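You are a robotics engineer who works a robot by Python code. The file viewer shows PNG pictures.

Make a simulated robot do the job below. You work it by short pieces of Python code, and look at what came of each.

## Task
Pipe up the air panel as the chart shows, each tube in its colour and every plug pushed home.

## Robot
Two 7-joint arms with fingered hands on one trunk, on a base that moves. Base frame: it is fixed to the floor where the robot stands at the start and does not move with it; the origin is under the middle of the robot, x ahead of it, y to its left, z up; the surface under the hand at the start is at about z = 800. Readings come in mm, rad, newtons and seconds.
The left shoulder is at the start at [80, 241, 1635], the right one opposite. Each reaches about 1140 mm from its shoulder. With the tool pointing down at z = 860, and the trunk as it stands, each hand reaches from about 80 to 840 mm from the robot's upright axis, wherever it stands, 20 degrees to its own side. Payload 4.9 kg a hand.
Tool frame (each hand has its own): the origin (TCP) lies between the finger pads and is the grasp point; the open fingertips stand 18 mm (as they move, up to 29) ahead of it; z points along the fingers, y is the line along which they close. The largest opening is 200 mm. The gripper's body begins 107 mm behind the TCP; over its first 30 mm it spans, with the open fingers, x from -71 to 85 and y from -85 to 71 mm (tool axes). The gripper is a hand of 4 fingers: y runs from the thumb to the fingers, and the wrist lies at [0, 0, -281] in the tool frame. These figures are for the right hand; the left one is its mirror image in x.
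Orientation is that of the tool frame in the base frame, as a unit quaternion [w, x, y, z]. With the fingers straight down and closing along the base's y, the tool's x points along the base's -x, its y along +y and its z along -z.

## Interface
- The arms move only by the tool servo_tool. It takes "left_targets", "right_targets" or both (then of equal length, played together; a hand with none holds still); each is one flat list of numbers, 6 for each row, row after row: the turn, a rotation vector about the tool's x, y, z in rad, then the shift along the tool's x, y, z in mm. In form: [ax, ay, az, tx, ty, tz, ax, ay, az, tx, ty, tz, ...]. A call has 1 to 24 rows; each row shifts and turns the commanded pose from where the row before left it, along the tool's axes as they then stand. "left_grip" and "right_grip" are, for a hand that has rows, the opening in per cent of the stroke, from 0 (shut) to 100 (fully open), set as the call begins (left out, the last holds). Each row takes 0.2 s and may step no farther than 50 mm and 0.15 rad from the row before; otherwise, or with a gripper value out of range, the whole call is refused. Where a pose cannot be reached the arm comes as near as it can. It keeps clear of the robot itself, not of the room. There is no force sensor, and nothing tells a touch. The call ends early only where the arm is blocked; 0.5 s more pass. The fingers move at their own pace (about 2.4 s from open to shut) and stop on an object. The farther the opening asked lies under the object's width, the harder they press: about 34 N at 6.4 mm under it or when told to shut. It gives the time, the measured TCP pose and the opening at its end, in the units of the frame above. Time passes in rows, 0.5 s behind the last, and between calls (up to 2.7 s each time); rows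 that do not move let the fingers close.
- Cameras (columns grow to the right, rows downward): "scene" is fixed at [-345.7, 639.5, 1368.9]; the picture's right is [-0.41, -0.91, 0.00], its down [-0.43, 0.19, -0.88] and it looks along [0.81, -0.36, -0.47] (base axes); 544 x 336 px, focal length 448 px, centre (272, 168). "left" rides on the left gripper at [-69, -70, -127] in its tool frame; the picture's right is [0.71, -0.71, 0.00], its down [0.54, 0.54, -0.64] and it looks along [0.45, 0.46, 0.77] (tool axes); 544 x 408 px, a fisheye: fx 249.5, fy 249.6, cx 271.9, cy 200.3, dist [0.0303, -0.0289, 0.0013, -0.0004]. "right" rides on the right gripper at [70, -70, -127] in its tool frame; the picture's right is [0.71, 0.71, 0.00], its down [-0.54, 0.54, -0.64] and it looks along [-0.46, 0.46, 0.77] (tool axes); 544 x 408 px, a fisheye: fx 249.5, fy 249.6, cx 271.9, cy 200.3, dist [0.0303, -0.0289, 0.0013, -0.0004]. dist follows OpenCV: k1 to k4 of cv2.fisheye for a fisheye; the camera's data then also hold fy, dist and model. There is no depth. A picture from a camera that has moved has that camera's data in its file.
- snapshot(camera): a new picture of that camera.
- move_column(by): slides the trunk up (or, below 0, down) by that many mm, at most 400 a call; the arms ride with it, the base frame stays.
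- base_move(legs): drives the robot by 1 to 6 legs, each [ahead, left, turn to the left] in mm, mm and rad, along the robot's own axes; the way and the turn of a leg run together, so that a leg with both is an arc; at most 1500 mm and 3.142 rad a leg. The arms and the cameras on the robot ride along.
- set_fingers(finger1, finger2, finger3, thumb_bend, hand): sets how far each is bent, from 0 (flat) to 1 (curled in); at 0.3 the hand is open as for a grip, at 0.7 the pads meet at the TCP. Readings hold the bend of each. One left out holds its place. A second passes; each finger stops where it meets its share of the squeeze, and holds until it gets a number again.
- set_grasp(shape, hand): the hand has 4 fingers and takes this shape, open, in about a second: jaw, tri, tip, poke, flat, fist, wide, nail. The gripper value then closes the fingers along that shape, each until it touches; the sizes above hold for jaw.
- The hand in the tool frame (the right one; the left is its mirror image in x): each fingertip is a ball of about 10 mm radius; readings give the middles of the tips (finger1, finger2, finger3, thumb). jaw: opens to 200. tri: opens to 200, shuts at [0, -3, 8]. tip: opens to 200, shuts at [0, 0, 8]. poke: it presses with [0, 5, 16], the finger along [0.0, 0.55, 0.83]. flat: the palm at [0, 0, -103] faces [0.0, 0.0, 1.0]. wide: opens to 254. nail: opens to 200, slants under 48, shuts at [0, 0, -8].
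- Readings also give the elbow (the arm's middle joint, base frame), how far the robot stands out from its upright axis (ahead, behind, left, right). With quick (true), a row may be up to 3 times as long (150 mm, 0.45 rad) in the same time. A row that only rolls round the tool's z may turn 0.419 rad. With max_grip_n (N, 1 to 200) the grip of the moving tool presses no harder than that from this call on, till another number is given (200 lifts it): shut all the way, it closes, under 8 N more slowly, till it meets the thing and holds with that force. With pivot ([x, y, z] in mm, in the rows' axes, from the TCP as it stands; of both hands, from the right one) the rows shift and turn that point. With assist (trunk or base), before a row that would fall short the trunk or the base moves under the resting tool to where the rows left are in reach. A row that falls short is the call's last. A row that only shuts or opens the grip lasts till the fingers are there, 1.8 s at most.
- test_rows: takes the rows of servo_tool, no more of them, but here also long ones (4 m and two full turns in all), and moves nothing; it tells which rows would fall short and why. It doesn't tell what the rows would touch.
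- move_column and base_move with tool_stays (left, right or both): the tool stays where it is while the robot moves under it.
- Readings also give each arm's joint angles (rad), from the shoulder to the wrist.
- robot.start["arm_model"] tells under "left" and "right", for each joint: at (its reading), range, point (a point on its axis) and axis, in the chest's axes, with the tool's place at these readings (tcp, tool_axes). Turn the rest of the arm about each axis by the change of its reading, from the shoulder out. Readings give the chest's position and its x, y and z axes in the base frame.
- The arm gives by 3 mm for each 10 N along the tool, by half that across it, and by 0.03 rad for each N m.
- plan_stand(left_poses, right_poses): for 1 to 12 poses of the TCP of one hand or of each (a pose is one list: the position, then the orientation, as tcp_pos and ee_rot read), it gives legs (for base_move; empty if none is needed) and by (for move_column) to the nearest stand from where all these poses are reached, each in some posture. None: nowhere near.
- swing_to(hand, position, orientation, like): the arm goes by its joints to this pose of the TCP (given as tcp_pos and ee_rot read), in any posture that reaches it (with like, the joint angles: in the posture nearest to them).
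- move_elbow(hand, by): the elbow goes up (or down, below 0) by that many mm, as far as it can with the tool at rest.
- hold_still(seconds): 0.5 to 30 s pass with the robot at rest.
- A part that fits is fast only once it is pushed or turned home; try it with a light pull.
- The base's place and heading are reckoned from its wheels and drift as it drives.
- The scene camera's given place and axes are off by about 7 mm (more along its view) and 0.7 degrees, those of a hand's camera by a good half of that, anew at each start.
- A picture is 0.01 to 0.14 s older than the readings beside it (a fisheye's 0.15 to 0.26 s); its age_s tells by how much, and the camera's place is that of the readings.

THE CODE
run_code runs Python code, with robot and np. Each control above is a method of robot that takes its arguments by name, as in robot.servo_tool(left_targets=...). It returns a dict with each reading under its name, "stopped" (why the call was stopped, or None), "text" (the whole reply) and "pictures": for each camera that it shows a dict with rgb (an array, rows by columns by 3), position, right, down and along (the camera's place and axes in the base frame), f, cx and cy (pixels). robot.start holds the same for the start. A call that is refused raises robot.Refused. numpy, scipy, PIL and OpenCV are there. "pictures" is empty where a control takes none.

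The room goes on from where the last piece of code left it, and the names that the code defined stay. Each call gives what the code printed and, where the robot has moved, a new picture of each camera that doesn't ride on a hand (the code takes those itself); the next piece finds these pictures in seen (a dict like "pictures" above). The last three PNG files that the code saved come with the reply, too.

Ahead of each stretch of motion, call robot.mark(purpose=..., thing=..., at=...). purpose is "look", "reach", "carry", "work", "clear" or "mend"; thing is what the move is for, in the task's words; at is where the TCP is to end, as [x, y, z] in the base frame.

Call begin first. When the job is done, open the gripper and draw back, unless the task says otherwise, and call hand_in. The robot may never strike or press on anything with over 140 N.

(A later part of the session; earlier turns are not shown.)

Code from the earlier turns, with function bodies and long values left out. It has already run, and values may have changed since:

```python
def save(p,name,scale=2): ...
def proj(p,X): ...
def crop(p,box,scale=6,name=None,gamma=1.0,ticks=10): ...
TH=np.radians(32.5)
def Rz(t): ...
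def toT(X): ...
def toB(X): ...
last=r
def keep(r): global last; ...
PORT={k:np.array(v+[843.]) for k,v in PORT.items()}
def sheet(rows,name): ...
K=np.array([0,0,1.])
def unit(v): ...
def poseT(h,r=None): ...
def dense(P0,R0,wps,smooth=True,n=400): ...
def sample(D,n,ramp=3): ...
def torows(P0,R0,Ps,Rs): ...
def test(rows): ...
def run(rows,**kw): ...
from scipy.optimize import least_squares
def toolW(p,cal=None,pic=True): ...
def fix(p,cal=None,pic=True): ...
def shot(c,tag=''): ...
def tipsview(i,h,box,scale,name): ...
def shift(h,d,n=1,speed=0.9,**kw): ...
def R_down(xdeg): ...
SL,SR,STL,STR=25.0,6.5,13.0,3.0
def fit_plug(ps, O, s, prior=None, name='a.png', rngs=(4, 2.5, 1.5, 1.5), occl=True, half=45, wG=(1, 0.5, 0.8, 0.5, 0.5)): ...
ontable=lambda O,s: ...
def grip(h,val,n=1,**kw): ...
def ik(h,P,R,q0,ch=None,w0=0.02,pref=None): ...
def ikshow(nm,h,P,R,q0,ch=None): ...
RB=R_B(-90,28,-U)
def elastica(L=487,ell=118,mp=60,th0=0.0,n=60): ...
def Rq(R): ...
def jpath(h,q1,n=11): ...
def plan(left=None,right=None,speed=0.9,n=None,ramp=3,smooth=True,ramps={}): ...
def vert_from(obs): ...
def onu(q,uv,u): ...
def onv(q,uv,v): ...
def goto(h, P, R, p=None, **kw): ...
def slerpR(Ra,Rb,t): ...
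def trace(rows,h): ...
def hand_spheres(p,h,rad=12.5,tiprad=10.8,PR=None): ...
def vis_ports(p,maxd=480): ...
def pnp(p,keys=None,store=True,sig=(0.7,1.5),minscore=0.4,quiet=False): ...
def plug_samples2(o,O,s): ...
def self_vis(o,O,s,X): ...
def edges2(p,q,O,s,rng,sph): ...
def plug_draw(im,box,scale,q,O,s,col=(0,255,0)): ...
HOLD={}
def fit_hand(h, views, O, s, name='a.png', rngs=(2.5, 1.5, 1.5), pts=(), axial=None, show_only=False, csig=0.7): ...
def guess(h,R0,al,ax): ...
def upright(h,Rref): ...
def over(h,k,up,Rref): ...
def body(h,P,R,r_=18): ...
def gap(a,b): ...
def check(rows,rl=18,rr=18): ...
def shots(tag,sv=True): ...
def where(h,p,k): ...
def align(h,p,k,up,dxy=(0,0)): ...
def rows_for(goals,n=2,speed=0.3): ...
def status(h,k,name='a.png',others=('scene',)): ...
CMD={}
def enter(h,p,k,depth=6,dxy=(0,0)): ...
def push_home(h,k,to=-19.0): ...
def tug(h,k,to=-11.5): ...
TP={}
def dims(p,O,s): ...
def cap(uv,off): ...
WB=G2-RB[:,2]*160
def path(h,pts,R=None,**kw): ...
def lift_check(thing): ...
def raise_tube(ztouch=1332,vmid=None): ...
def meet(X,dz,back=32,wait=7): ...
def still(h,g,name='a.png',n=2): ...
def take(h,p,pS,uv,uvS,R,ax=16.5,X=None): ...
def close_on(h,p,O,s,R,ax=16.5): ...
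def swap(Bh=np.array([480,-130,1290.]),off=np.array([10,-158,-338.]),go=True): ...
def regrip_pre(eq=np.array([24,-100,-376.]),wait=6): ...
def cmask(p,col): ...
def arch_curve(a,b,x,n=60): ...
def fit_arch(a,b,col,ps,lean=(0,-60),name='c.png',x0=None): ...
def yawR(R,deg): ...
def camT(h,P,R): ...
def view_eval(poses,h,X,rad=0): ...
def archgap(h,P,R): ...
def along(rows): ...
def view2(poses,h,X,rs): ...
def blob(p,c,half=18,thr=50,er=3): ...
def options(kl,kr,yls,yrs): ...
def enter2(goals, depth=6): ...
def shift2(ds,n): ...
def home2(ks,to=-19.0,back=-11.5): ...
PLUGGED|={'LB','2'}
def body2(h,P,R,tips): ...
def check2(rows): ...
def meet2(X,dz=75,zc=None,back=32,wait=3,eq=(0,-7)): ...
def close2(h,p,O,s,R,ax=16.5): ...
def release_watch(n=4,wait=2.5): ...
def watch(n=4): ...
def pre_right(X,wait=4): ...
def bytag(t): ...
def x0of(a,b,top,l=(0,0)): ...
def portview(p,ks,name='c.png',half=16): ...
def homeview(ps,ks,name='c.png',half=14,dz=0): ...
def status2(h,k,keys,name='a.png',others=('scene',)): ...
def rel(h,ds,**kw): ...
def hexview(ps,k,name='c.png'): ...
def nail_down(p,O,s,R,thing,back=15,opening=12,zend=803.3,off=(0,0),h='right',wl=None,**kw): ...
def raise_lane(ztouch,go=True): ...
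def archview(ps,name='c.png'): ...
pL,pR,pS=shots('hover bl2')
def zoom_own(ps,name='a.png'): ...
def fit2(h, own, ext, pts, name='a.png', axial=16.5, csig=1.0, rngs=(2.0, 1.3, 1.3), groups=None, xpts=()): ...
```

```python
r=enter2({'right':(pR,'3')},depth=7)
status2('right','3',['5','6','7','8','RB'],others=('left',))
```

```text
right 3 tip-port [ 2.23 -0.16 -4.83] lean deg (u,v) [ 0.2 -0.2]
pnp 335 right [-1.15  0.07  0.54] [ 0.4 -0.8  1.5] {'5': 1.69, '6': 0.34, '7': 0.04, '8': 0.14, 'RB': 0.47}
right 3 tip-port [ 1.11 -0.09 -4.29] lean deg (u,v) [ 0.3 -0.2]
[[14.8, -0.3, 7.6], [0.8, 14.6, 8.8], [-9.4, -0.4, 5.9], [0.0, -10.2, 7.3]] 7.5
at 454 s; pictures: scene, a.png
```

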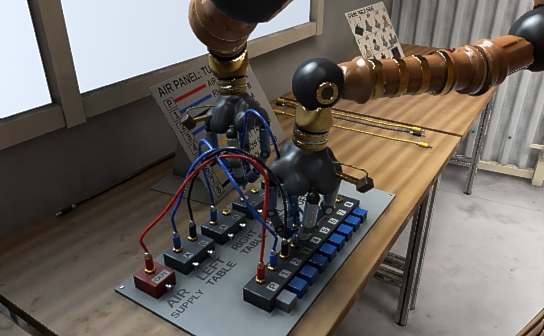

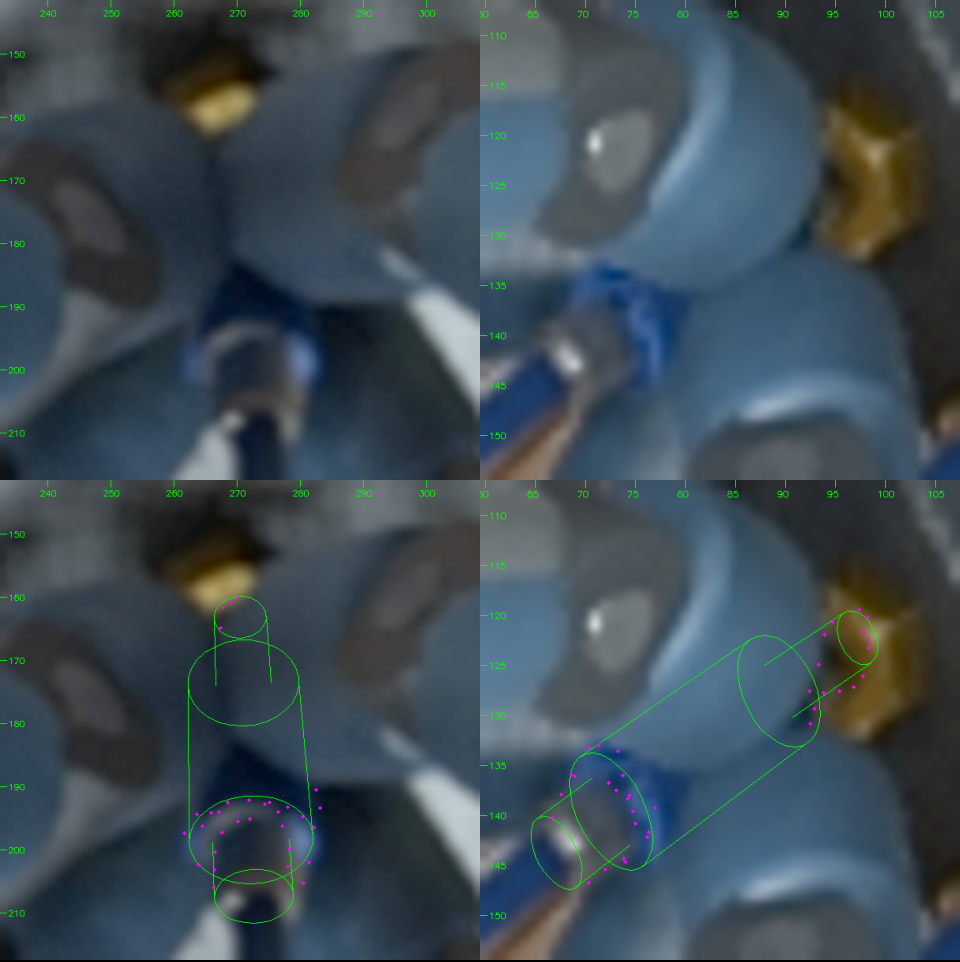

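```python
rel('right',[[-1,0,-4.5],[0,0,-4.5],[0,0,-4.5]]); CMD['right']=-20.5
status2('right','3',['6','7','8','RB'],others=('left',))
```

```text
right 3 tip-port [  1.01   1.18 -13.79] lean deg (u,v) [ 0.4 -0.2]
pnp 337 right [-0.51 -0.6   2.11] [-0.2 -0.5 -0.2] {'6': 0.02, '7': 0.13, '8': 0.05, 'RB': 0.12}
right 3 tip-port [  0.51   0.57 -11.68] lean deg (u,v) [ 0.4 -0.2]
[[14.8, -0.3, 7.6], [-0.8, 14.8, 7.7], [-9.4, -0.4, 5.9], [0.0, -10.2, 7.3]] 7.9
at 458 s; pictures: scene, a.png
```

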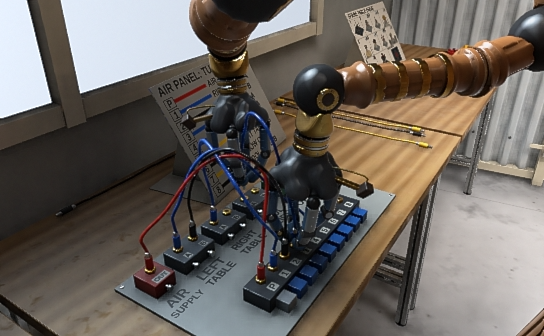

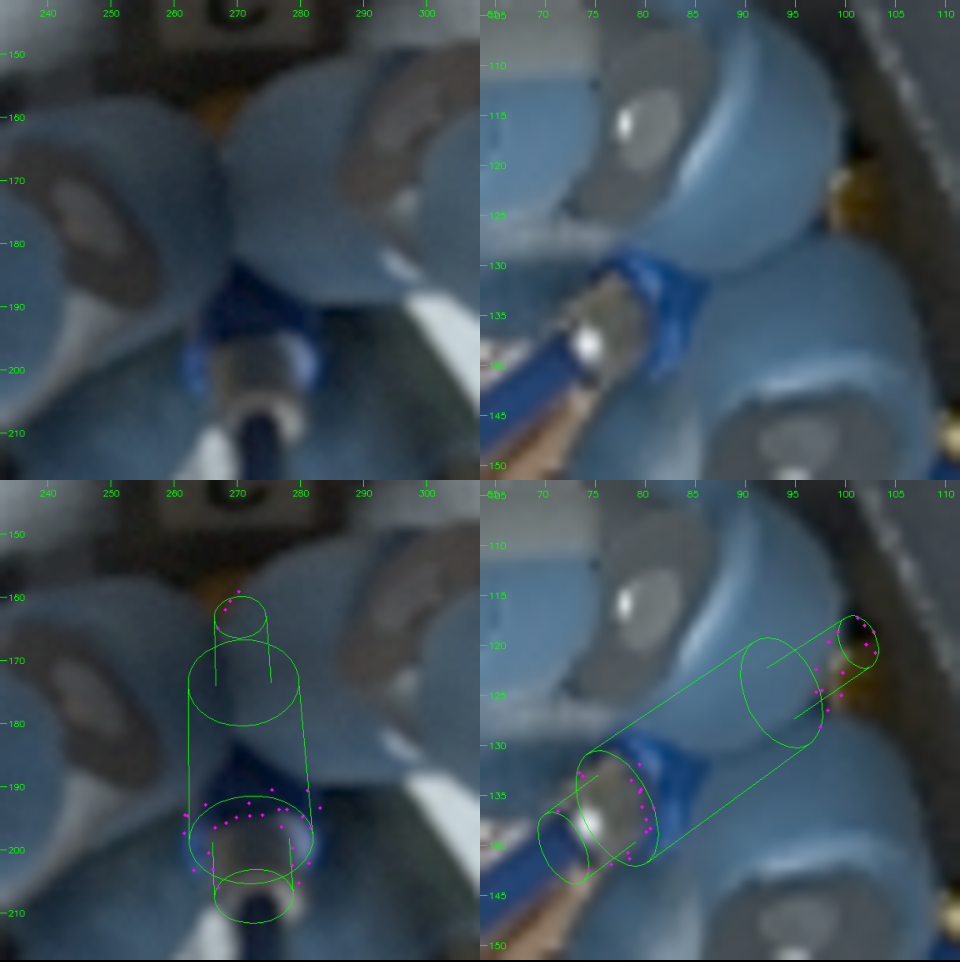

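```python
pL5=shot('left','chk 3'); pnp(pL5,keys=['TA','RB','5'],minscore=0.02); homeview([pL5],['1','2','3','4'])
```

```text
pnp 339 left [0.59 0.21 0.38] [ 0.5 -0.6  1.5] {'TA': 0.69, 'RB': 0.97, '5': 0.26}
at 461 s; pictures: c.png
```

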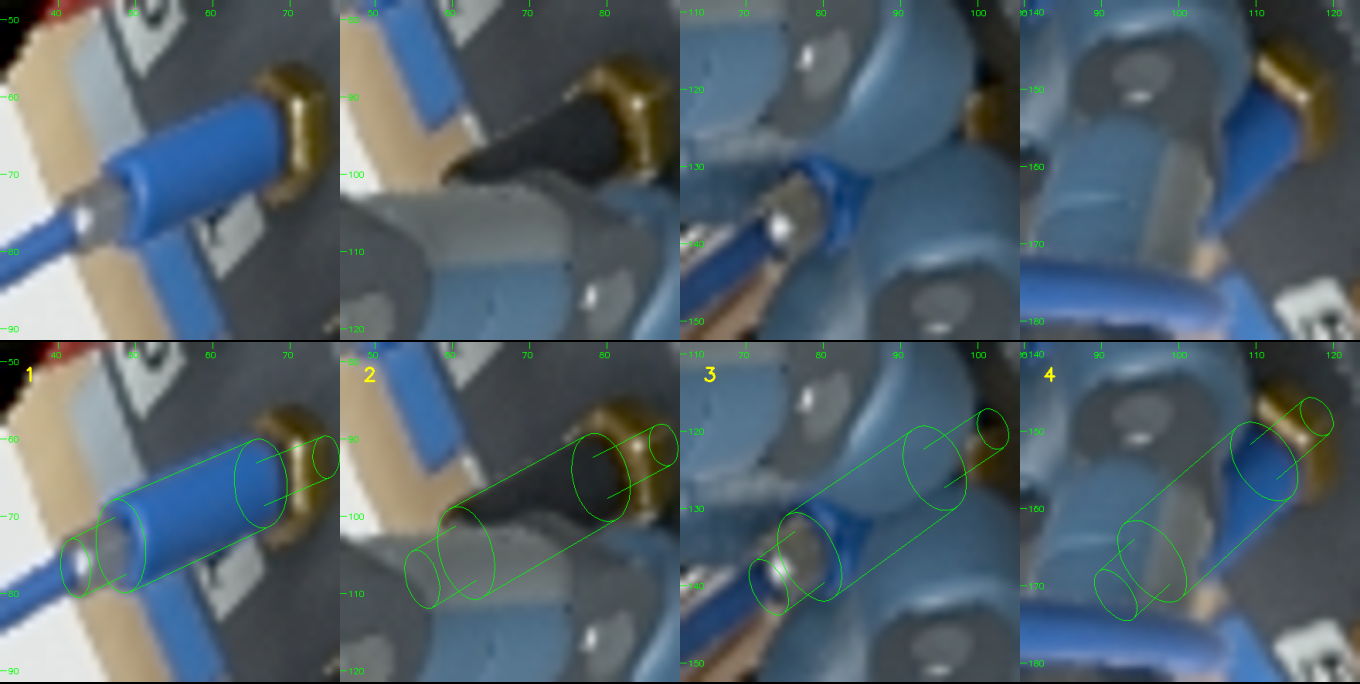

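```python
shift('right',[0,0,9],n=2); CMD['right']=-11.5
status2('right','3',['6','7','8','RB'],others=('left',))
PLn=poseT('left'); Pr,Rr=poseT('right'); stem=PORT['TA']+K*24
for P in ([400,-120,930],[430,-120,930],[430,-160,930],[460,-160,930],[380,-80,930]):
    for y in (20,35,50,65):
        ps={'left':PLn,'right':(np.array(P,float),yawR(Rr,y))}
        print(P,y,view2(ps,'right',stem,{'left':13,'right':32}),view2(ps,'right',PORT['TA'],{'left':13,'right':32})[1],round(gap(body('left',*ps['left']),body('right',*ps['right'],35))))
```

```text
right 3 tip-port [  1.13   0.61 -13.04] lean deg (u,v) [ 0.3 -0.2]
pnp 340 right [-0.83 -0.47 -0.23] [-0.  -0.  -0.2] {'6': 0.2, '7': 0.05, '8': 0.06, 'RB': 0.02}
right 3 tip-port [  0.3    0.14 -13.27] lean deg (u,v) [ 0.3 -0.2]
[[14.8, 0.3, 8.4], [-0.8, 14.8, 7.7], [-9.4, -0.4, 5.9], [0.0, -10.2, 7.3]] 7.8
[400, -120, 930] 20 (390, -5, [337, 265], 38) -2 106
[400, -120, 930] 35 (396, 6, [298, 273], 43) 8 117
[400, -120, 930] 50 (397, 6, [258, 276], 48) 21 118
[400, -120, 930] 65 (394, -4, [218, 272], 52) -4 110
[430, -120, 930] 20 (370, 4, [348, 255], 41) 4 84
[430, -120, 930] 35 (377, -2, [311, 265], 46) -3 93
[430, -120, 930] 50 (380, 6, [273, 270], 51) 21 97
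[430, -120, 930] 65 (378, 6, [235, 268], 57) 4 93
[430, -160, 930] 20 (394, -1, [368, 258], 46) -3 115
[430, -160, 930] 35 (404, -8, [329, 271], 51) -8 122
[430, -160, 930] 50 (409, 7, [289, 278], 55) 14 128
[430, -160, 930] 65 (408, 7, [248, 279], 60) 16 126
[460, -160, 930] 20 (377, -7, [380, 247], 50) -7 96
[460, -160, 930] 35 (388, -1, [343, 263], 55) 2 103
[460, -160, 930] 50 (394, 3, [304, 272], 59) 4 111
[460, -160, 930] 65 (396, 7, [264, 275], 64) 24 110
[380, -80, 930] 20 (385, 0, [308, 268], 30) 0 105
[380, -80, 930] 35 (387, 5, [269, 272], 36) 24 111
[380, -80, 930] 50 (385, 4, [231, 271], 41) 3 103
[380, -80, 930] 65 (379, -1, [192, 263], 45) 2 92
at 464 s; pictures: scene, a.png
```

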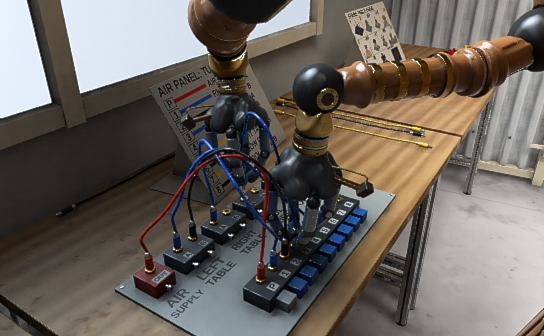

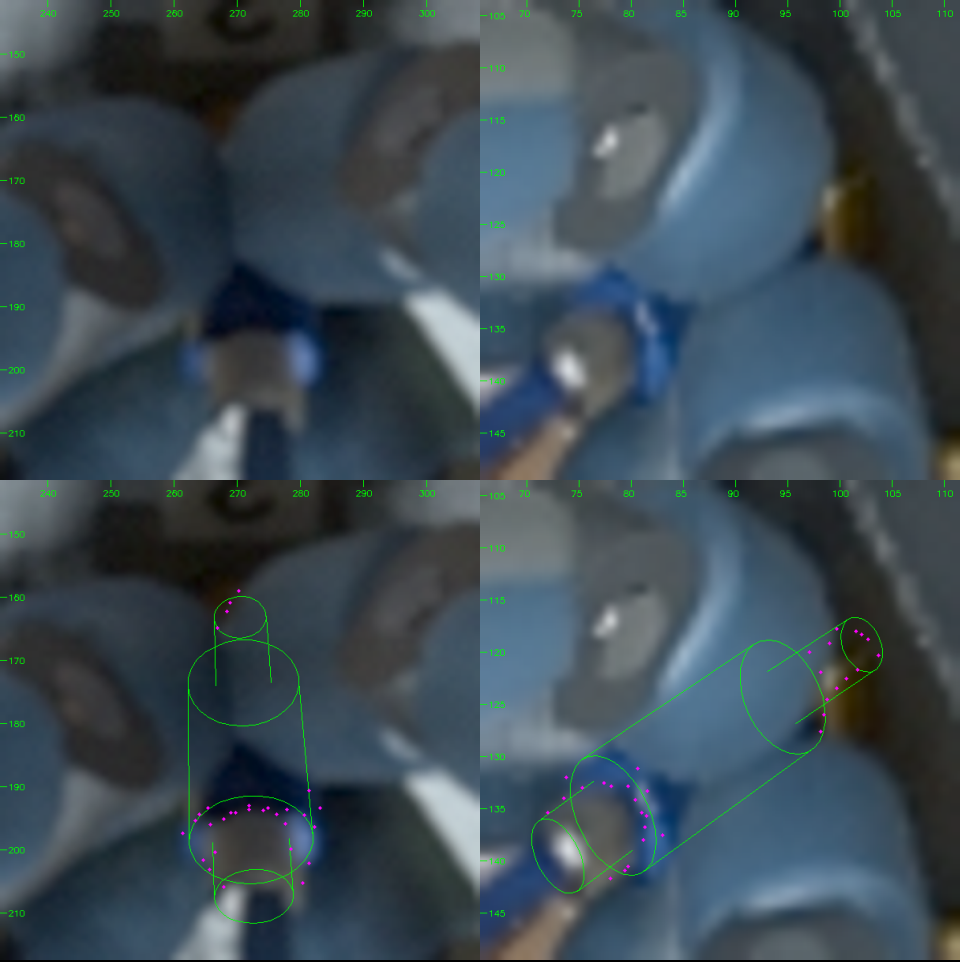

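```python
PLUGGED.add('3')
Pv=np.array([425,-125,930.]); Rv=yawR(Rr,48)
robot.mark(purpose="clear",thing="blue tube's plug in port 3",at=toB(Pv).round().tolist())
grip('right',20)
rows=plan(right=[(Pr+[-2,0,55],Rr),(Pr+[-40,0,115],Rr),(np.array([305,60,985.]),yawR(Rr,10)),(np.array([350,-70,950.]),yawR(Rr,35)),(Pv,Rv)],speed=0.8); check(rows,18,32); test(rows)
r=run(rows)
pR2=shot('right','view L stem'); pL2=shot('left','view L stem'); pS2=shot('scene','view L stem'); pnp(pR2,keys=vis_ports(pR2)+['TA'],minscore=0.1); pnp(pL2,keys=['TA','RB','5'],minscore=0.02); save(pR2,'right.png')
zoom_own([(pL2,(245,174,285,214)),(pL2,(252,130,292,170))],'b.png')
fit2('left',pL2,[(pR2,pL2),(pS2,pL2)],[(-26,(265.2,190.8),0.35),(-34,(263.4,199.8),0.35)],groups=[(1,4),(1,4)]); where('left',pL2,'TA')
```

```text
dist [201, 201, 252, 274, 264, 253, 235, 227] gap [87, 84, 119, 145, 137, 131, 113, 102]
15 rows; every row is in reach
right fingertips at the last pose, as now bent (base frame): [[405.0, 106.0, 920.0], [412.0, 148.0, 924.0], [452.0, 140.0, 924.0], [447.0, 99.0, 919.0]]
pnp 342 right [ 0.19 -0.17 -0.01] [-0.  -0.1 -0.2] {'TA': 0.02, 'TB': 0.03}
pnp 343 left [0.64 1.31 0.22] [ 0.5 -0.2  1.9] {'TA': 0.33, 'RB': 0.68, '5': 0.24}
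left O [ 0.35 -1.57 22.47] s [ 0.06  -0.057  0.997] tilt 4.8 tip [ 1.13 -2.31 35.42] sd tip uvz [0.51 0.61 0.55] max 0.65 axial 15.9 off [0.6 0.9 0. ] n [14, 15] res [[-0.2, 0.5], [0.2, -0.3]]
left TA tip-port [-0.96  0.17 21.48] lean deg (u,v) [-4.1  1.7]
at 470 s; pictures: scene, right.png, b.png, a.png
```

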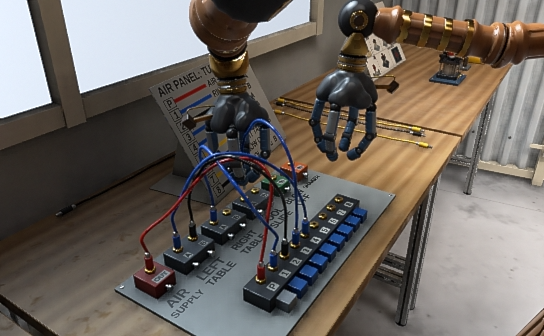

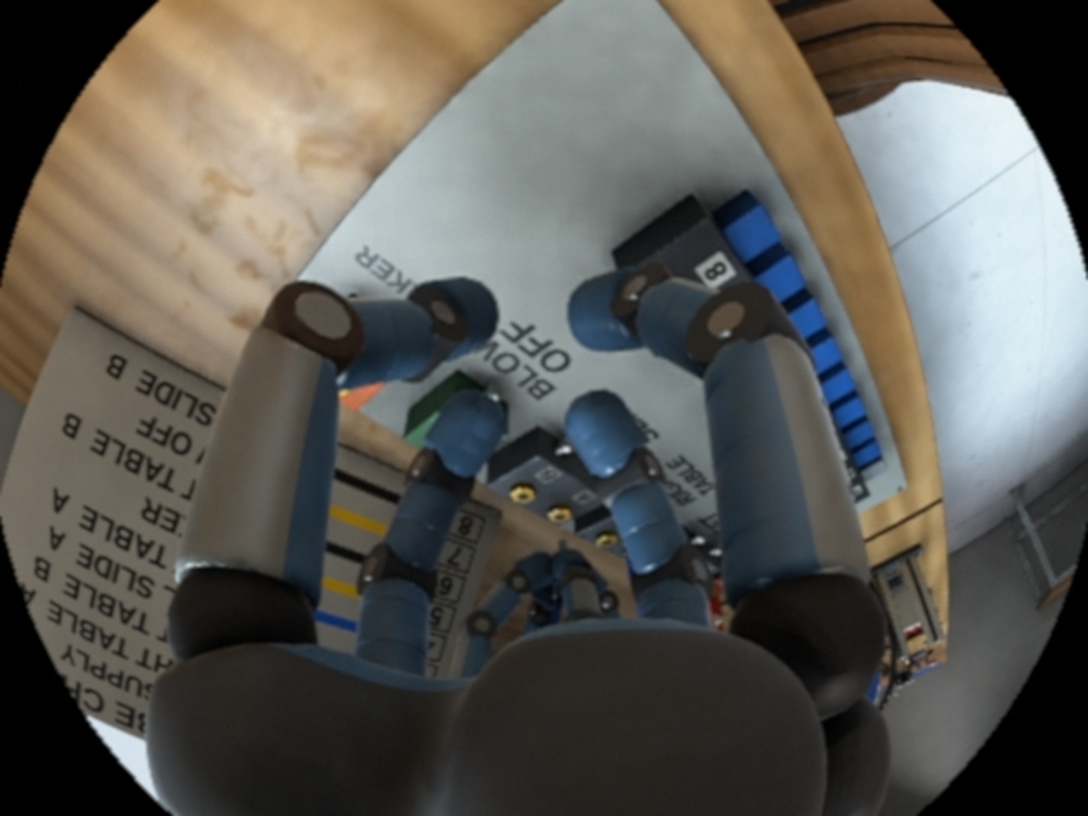

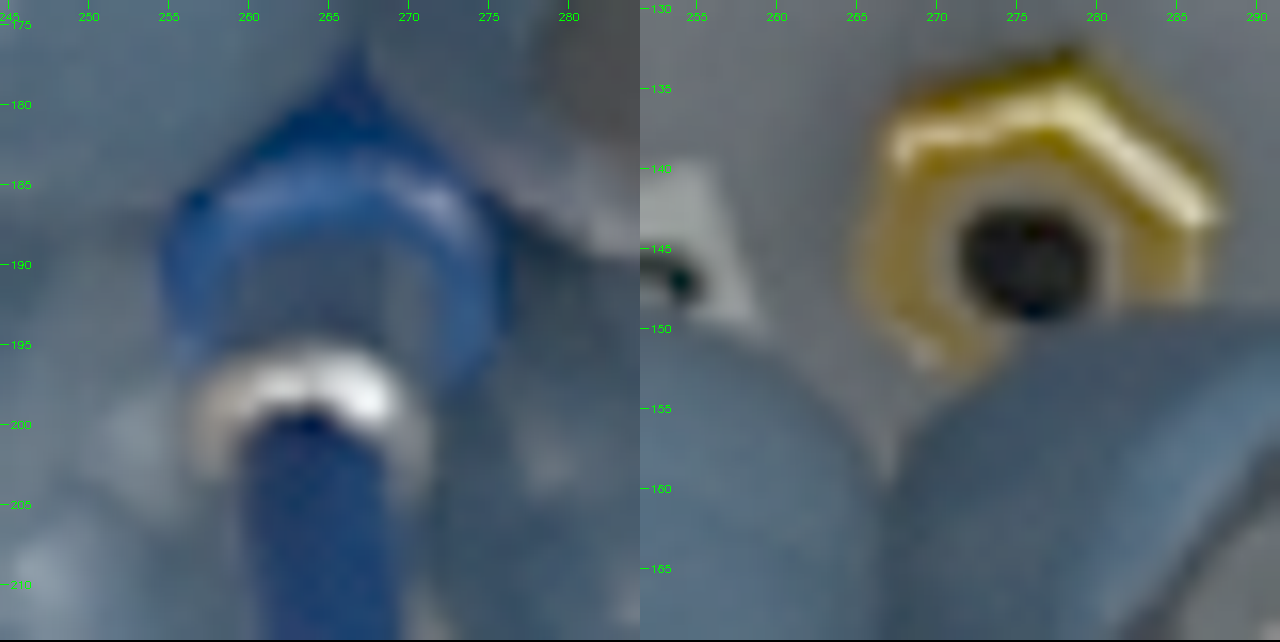

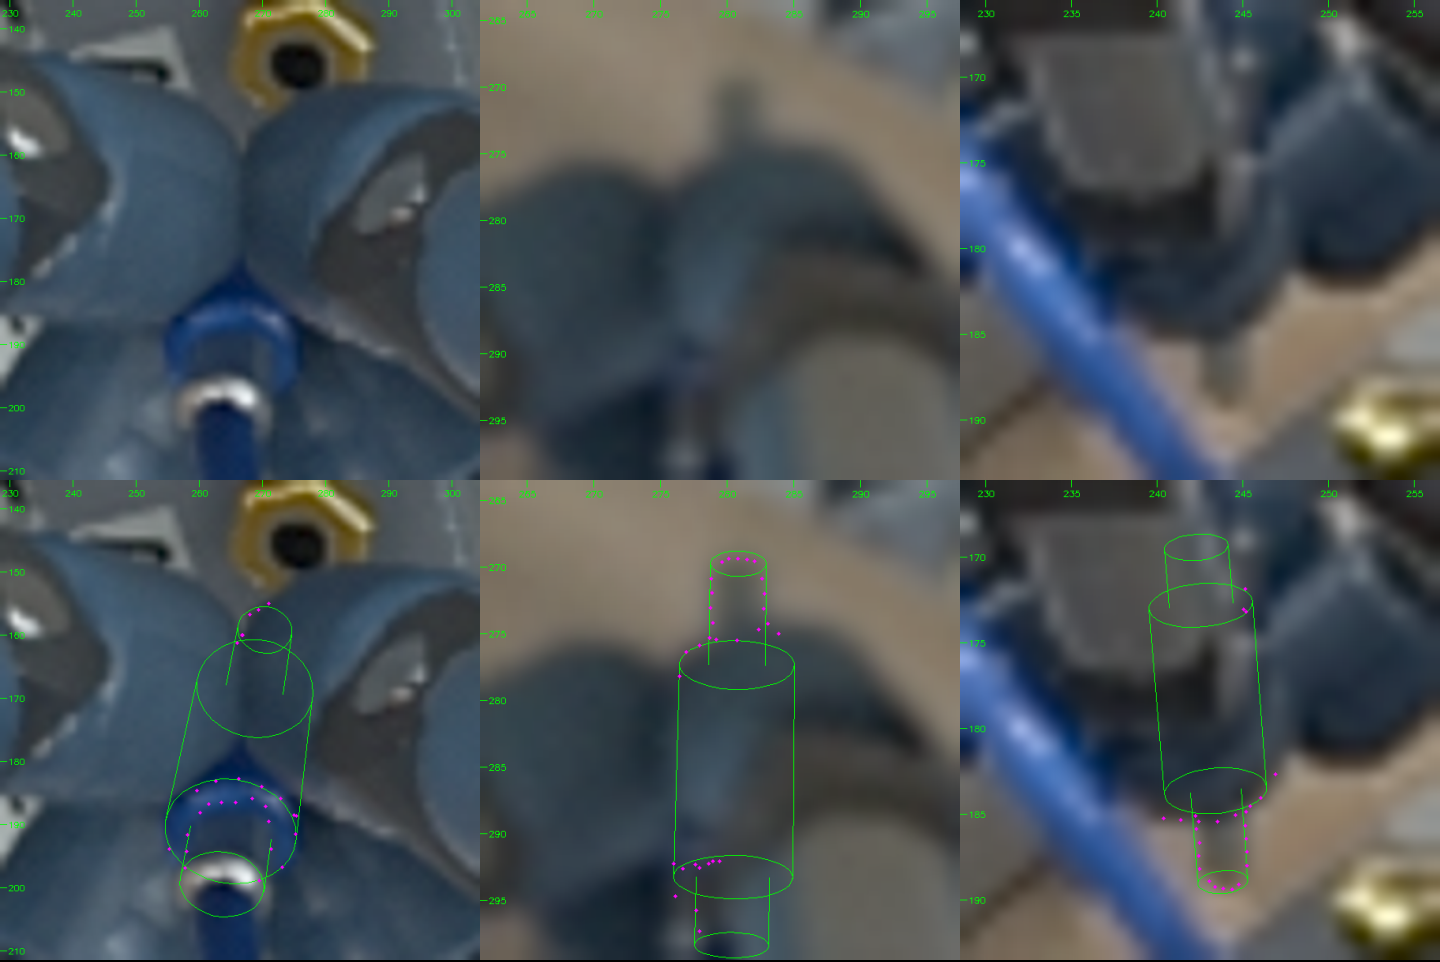

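```python
r=enter2({'left':(pL2,'TA')},depth=7)
status2('left','TA',['5','RB'],others=('right','scene'))
```

```text
left TA tip-port [-0.   -1.08 -7.8 ] lean deg (u,v) [-0.  -0.1]
pnp 345 left [-0.54  1.52  1.65] [-0.6  1.1  3.6] {'5': 0.78, 'RB': 0.35}
left TA tip-port [-0.59  0.44 -6.15] lean deg (u,v) [-0.1 -0.1]
[[-13.1, 0.6, 5.8], [0.8, 13.2, 7.2], [13.0, 0.4, 7.1], [0.2, -12.7, 6.3]] 12.1
at 471 s; pictures: scene, a.png
```

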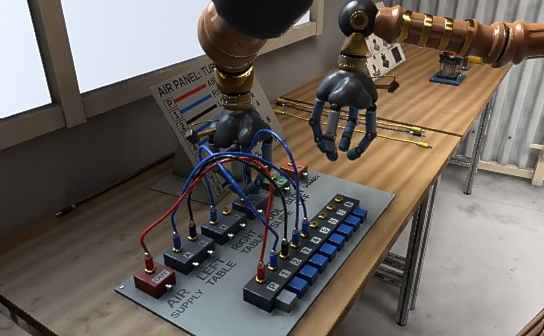

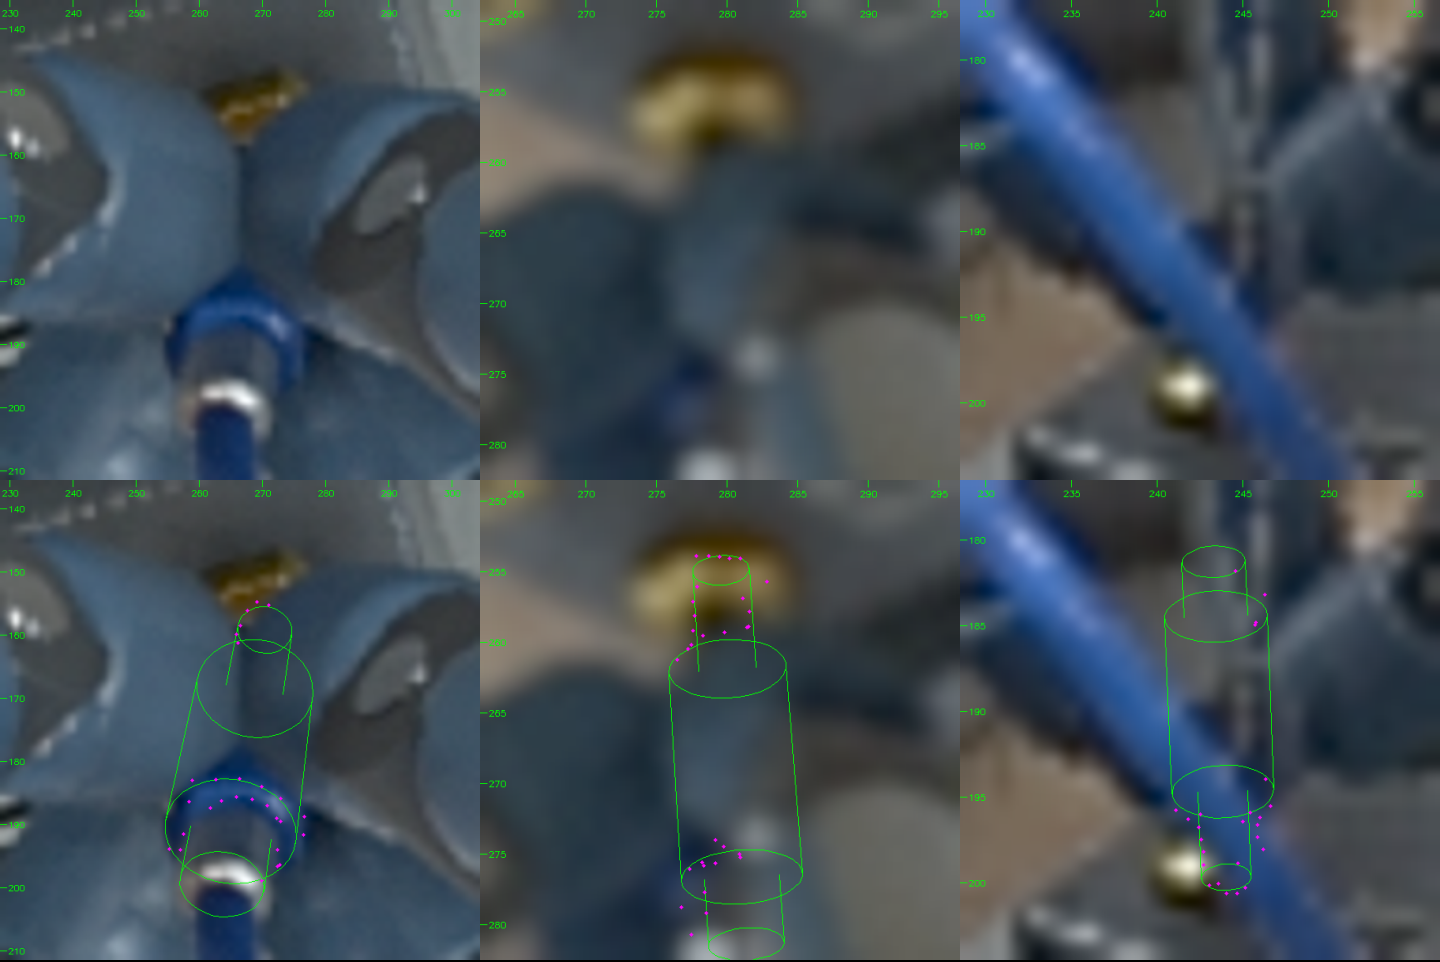

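```python
shift('left',[0,0,-12.5],n=3); CMD['left']=-19.5
d=status2('left','TA',['5','RB'],name='b.png',others=('right',))
if d[2]<-12.3:
    shift('left',[0,0,9],n=2); CMD['left']=-10.5
    status2('left','TA',['5','RB'],others=('right',))
```

```text
left TA tip-port [  0.89  -0.   -14.08] lean deg (u,v) [ 0.1 -0.1]
pnp 348 left [-1.02  0.62  1.57] [-0.5  0.8  3.5] {'5': 0.45, 'RB': 0.22}
left TA tip-port [ -0.16   0.62 -12.51] lean deg (u,v) [ 0.1 -0.1]
[[-13.1, 0.6, 5.8], [0.8, 13.2, 7.2], [14.0, 0.9, 5.8], [0.2, -12.7, 6.3]] 12.6
left TA tip-port [ -0.2   -0.58 -14.03] lean deg (u,v) [0.  0.1]
pnp 350 left [0.03 1.36 0.21] [-0.2  0.4  3.1] {'5': 0.36, 'RB': 0.28}
left TA tip-port [ -0.2    0.78 -13.82] lean deg (u,v) [-0.   0.1]
[[-13.1, 0.6, 5.8], [0.8, 13.2, 7.2], [13.4, 0.0, 6.6], [0.2, -12.7, 6.3]] 12.5
at 473 s; pictures: scene, b.png, a.png
```

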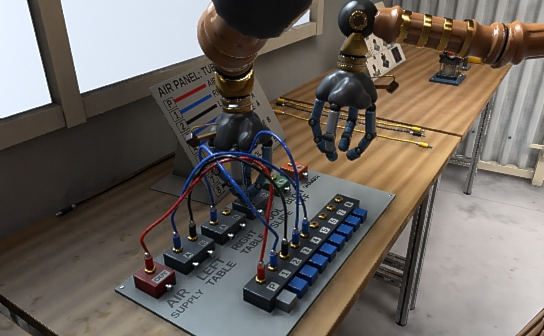

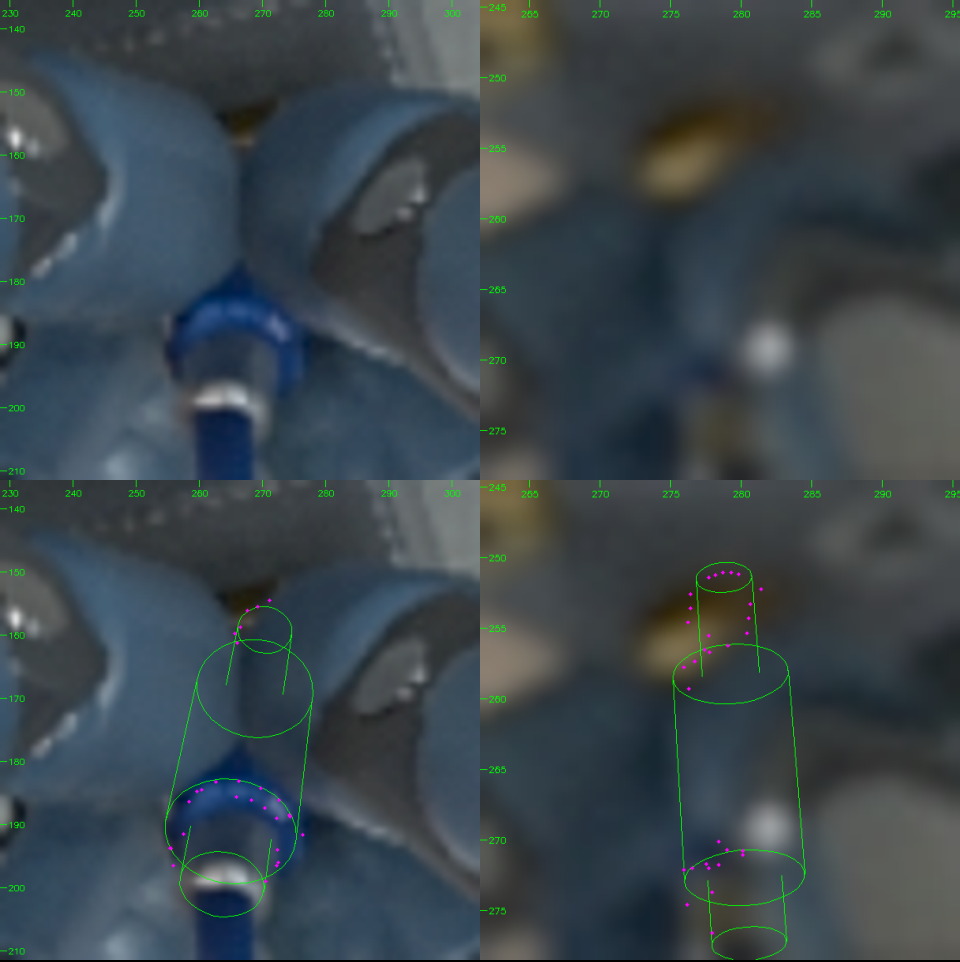

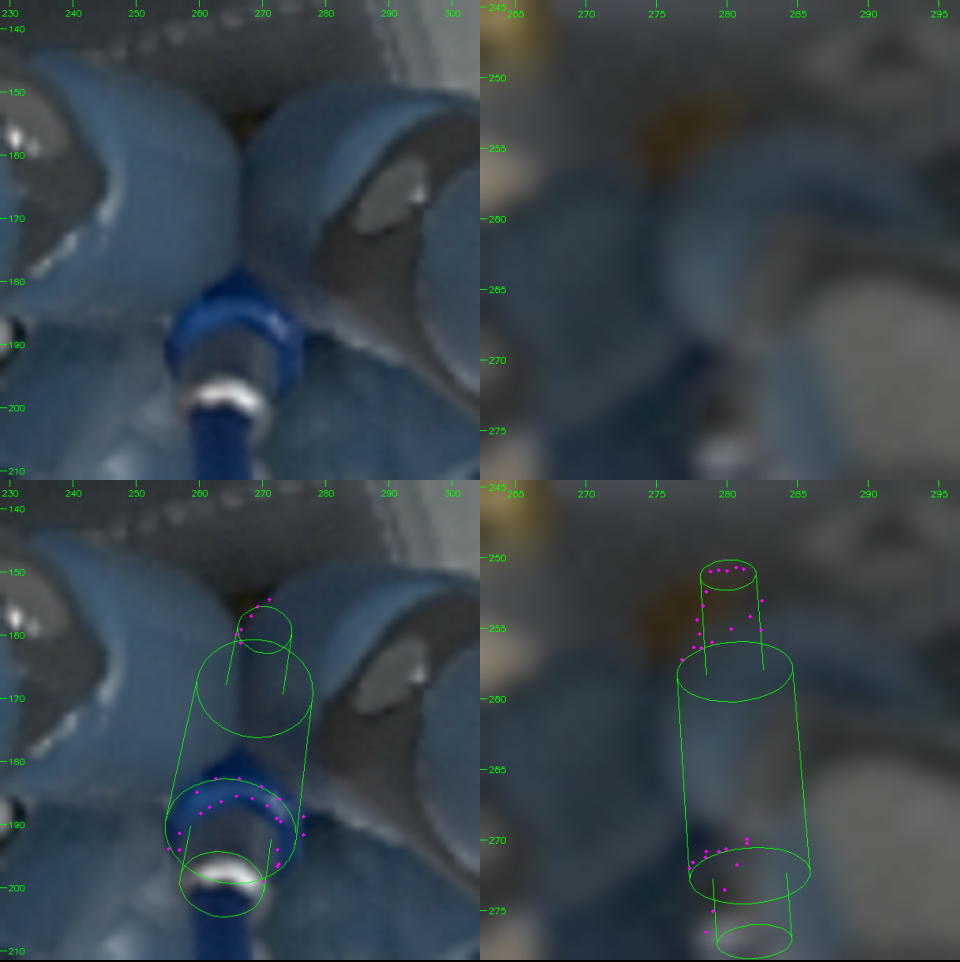

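```python
PLUGGED.add('TA')
robot.mark(purpose="clear",thing="blue tube's plug in TOOL SLIDE A",at=toB([610,30,1080]).round().tolist())
grip('left',22)
P0,R0=poseT('left'); Pr,Rr=poseT('right'); O,s=TP['bk2']; Pp=np.array([O[0]+9,O[1],868.])
wl=[(P0+[3,-1,35],R0),(P0+[36,-16,105],R0),(np.array([608,15,1085.]),yawR(R0,5))]
wr=[(np.array([395,-380,925.]),slerpR(Rr,R_down(180),0.6)),(Pp,R_down(180))]
rows=plan(left=wl,right=wr,speed=0.9); test(rows)
r=run(rows)
pL,pR,pS=shots('clear bl2')
```

```text
14 rows; every row is in reach
left fingertips at the last pose, as now bent (base frame): [[475.0, 355.0, 1079.0], [490.0, 312.0, 1079.0], [532.0, 327.0, 1075.0], [518.0, 370.0, 1076.0]]
right fingertips at the last pose, as now bent (base frame): [[608.0, -313.0, 860.0], [617.0, -271.0, 860.0], [659.0, -280.0, 860.0], [650.0, -322.0, 860.0]]
at 478 s; pictures: scene, left.png, right.png, scene.png
```

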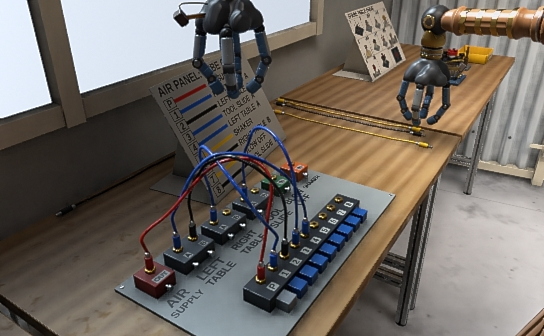

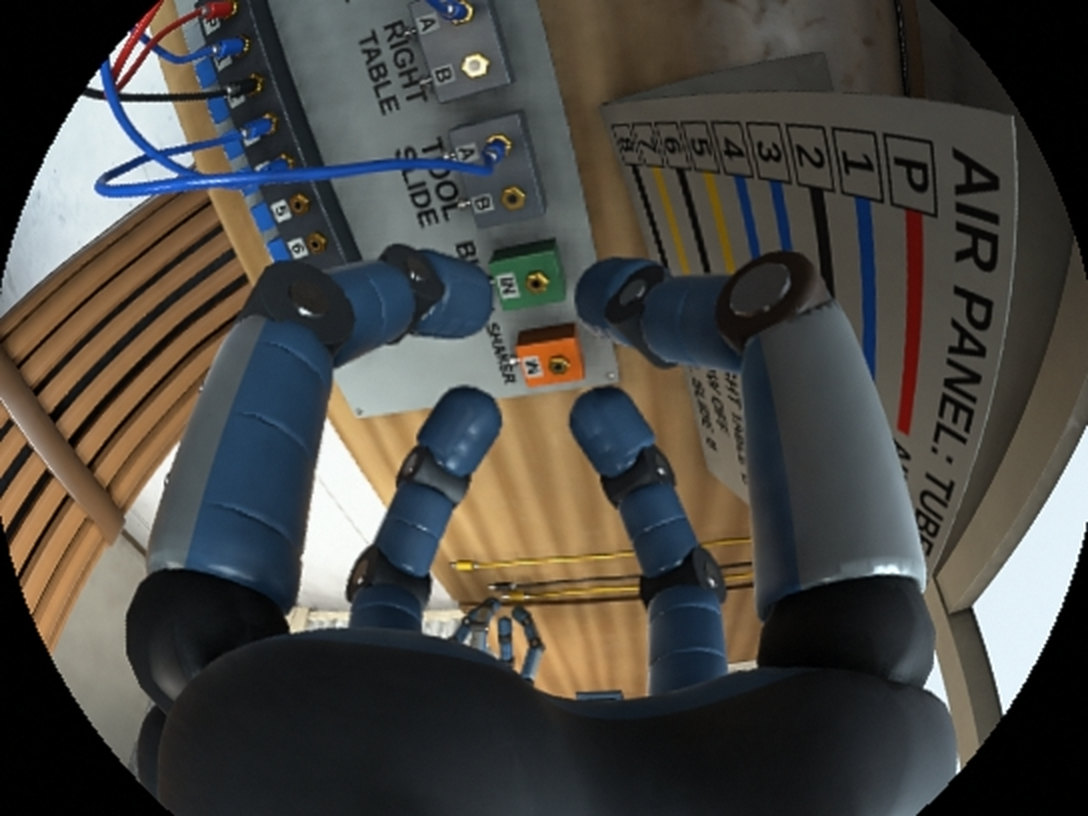

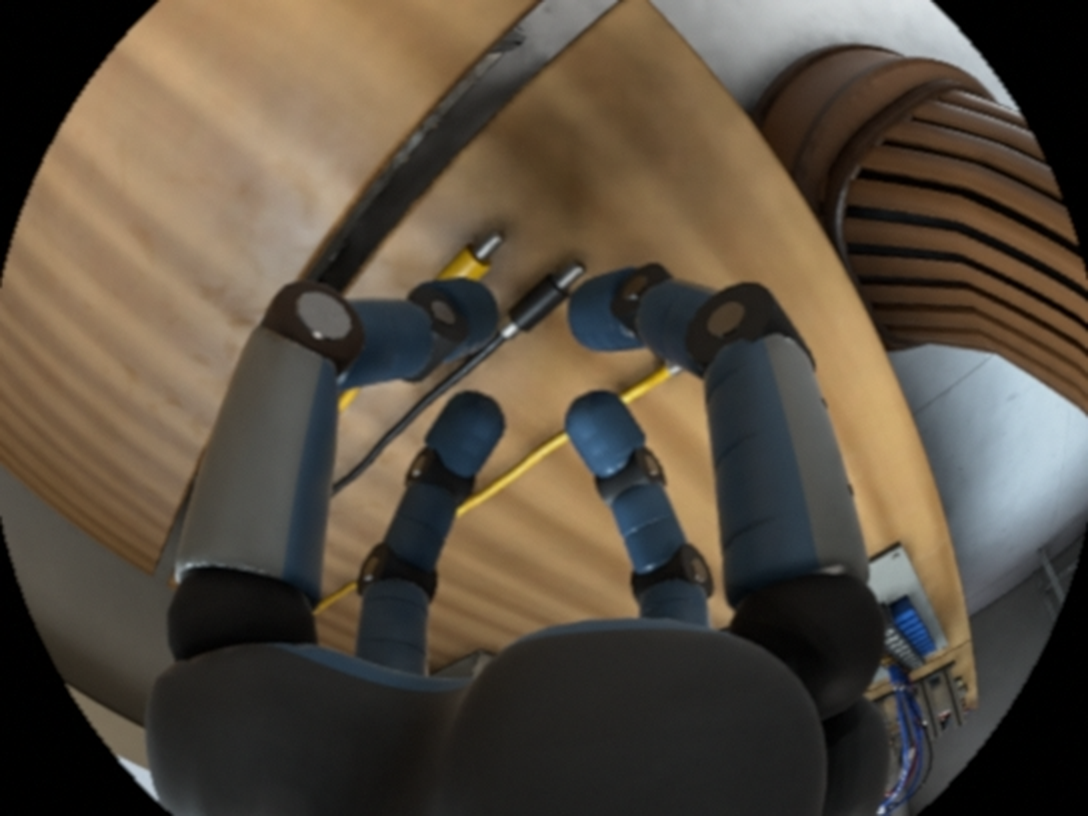

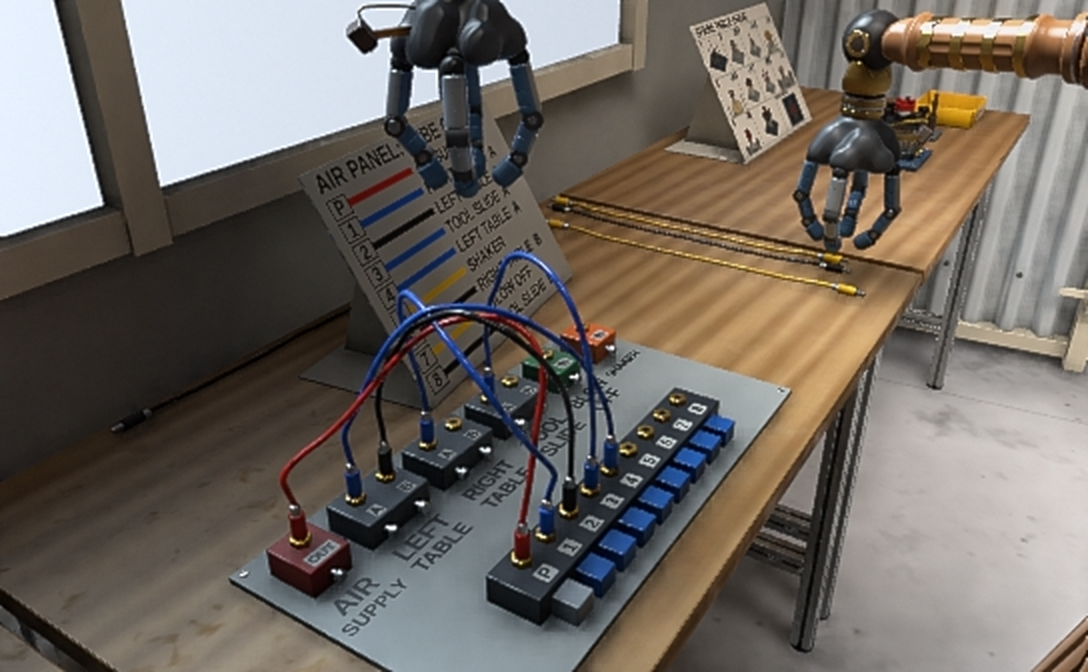

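```python
Ob,sb=fit_plug([pR],*TP['bk2'],ontable,name='c.png'); Oy,sy=fit_plug([pR],*TP['ye2'],ontable,name=None); TP['ye2']=(Oy,sy)
P0,R0=poseT('left')
p=nail_down(pR,Ob,sb,R_down(180),"the black tube's plug",back=9.5,opening=7.5,off=(0,1.2),zend=804.3,wl=[(np.array([565,-90,1095.]),slerpR(R0,RB,0.45)),(WB,RB)])
```

```text
plug O [ 363.93 -589.77  807.19] s [-0.999 -0.038  0.002] sd [0.25 0.22 0.33] [0.8 0.5] n [35] cost 10.4
plug O [ 380.42 -623.69  807.3 ] s [-0.998 -0.058 -0.   ] sd [0.25 0.17 0.3 ] [1.  0.6] n [24] cost 6.9
Traceback (most recent call last):
  File "code178", line 3, in <module>
    p=nail_down(pR,Ob,sb,R_down(180),"the black tube's plug",back=9.5,opening=7.5,off=(0,1.2),zend=804.3,wl=[(np.array([565,-90,1095.]),slerpR(R0,RB,0.45)),(WB,RB)])
  File "code157", line 10, in nail_down
    rl=plan(left=wl,n=16)['left']; assert len(rl)==16; rows['left']=rl
                                          ^^^^^^^^^^^
AssertionError
at 479 s; pictures: scene, c.png
```

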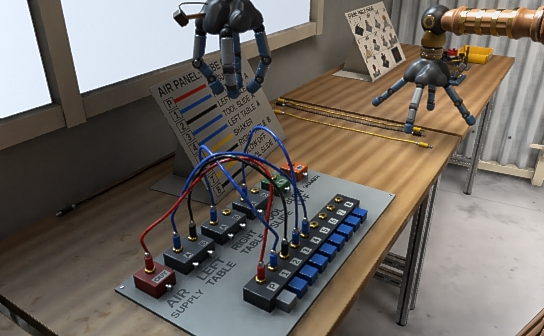

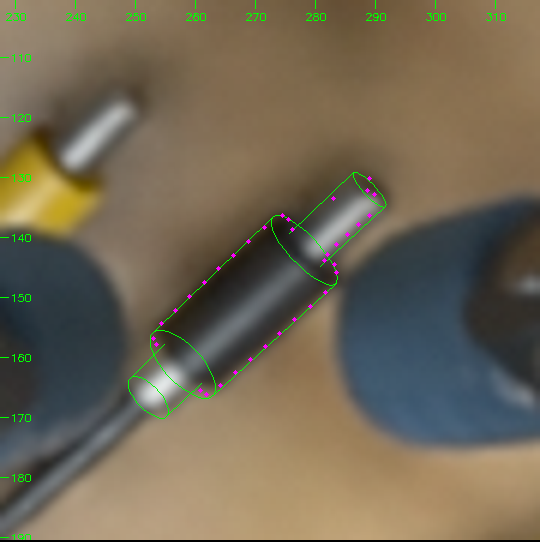

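```python
def nail_down(p,O,s,R,thing,back=15,opening=12,zend=803.3,off=(0,0),h='right',wl=None,**kw):
    g=O-s*back+np.r_[off,0]; Pw,Rw=toolW(p); P0,R0=toT(Pw),Rz(-TH)@Rw; rows={}; n=16
    if wl: rows['left']=plan(left=wl,n=16,speed=0.98)['left']; n=len(rows['left'])
    robot.mark(purpose="reach",thing=thing,at=toB([g[0],g[1],zend]).round().tolist())
    if last[h+'_shape']!='nail': keep(robot.set_grasp(shape='nail',hand=h))
    Ps,Rs=sample(dense(P0,R0,[(np.array([g[0],g[1],827.]),R)]),n-4,2)
    Ps=np.vstack([Ps]+[[g[0],g[1],z] for z in np.linspace(827,zend,5)[1:]]); Rs=list(Rs)+[R]*4
    rows[h]=torows(P0,R0,Ps,Rs)
    r=run(rows,**{h+'_grip':opening},**kw)
    p=shot(h,'nail down'); P,R=toolW(p); print(np.round([toT(P+R@np.array(t)) for t in last[h+'_fingertips']],1).tolist(), toT(P).round(1),g.round(1),last[h+'_gripper_width'])
    tipsview(p['id'],h,(180,100,370,290),4,'b.png'); return p
p=nail_down(pR,Ob,sb,R_down(181),"the black tube's plug",back=9.5,opening=7.5,off=(0,1.2),zend=804.3,wl=[(np.array([565,-90,1095.]),slerpR(R0,RB,0.45)),(WB,RB)])
```

```text
[[234.4, -590.0, 818.5], [374.4, -574.4, 822.3], [519.2, -584.6, 823.4], [374.9, -605.3, 815.6]] [ 374.3 -587.5  809.4] [ 373.4 -588.2  807.2] 15.5
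at 484 s; pictures: scene, b.png
```

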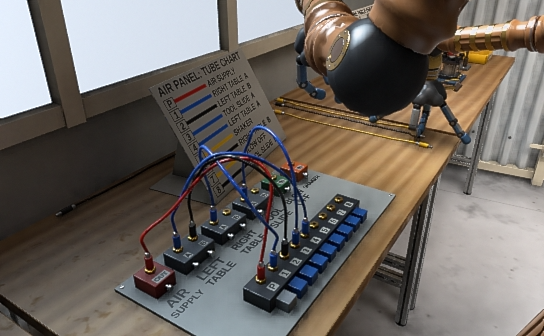

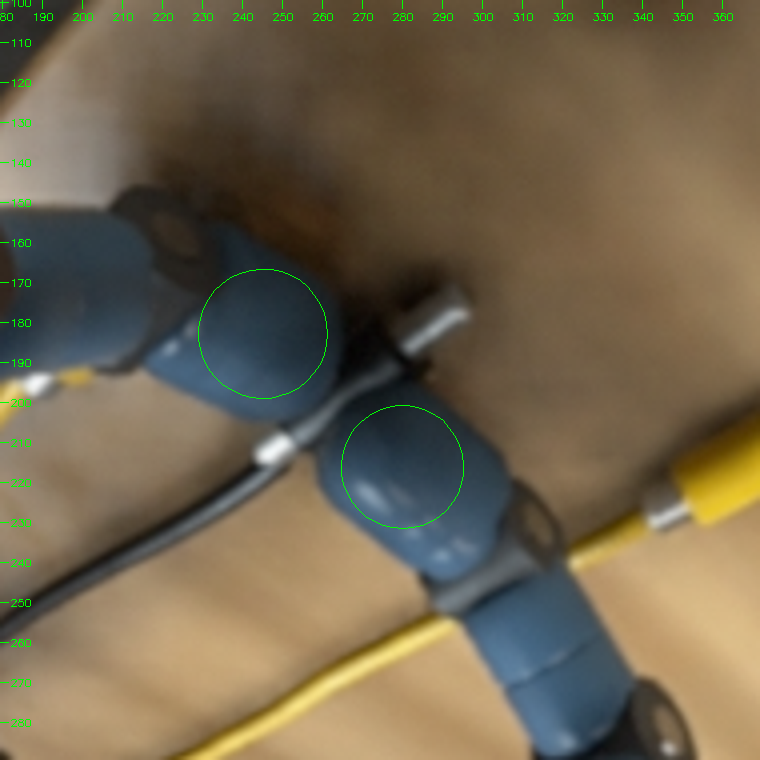

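```python
pL,pR,pS=shots('nail stuck',sv=False); print(last['right_fingertips'],last['right_bend'],last['right_gripper_width'])
c=proj(fix(pL),toB([374,-590,815])).astype(int); c2=proj(fix(pS),toB([374,-590,815])).astype(int); print(c,c2)
sheet([[crop(pL,(c[0]-35,max(0,c[1]-35),c[0]+35,max(0,c[1]-35)+70),10,None,0.7),crop(pS,(c2[0]-35,c2[1]-35,c2[0]+35,c2[1]+35),10,None,0.7)]],'a.png')
crop(pR,(200,140,330,260),7,'b.png',0.5)
```

```text
[[139.9, -0.1, -9.3], [-0.3, 13.1, -13.0], [-144.9, 0.3, -13.9], [-0.3, -17.8, -6.1]] [0.0, 0.75, 0.0, 0.62] 15.5
[153  30] [417 131]
at 485 s; pictures: a.png, b.png
```

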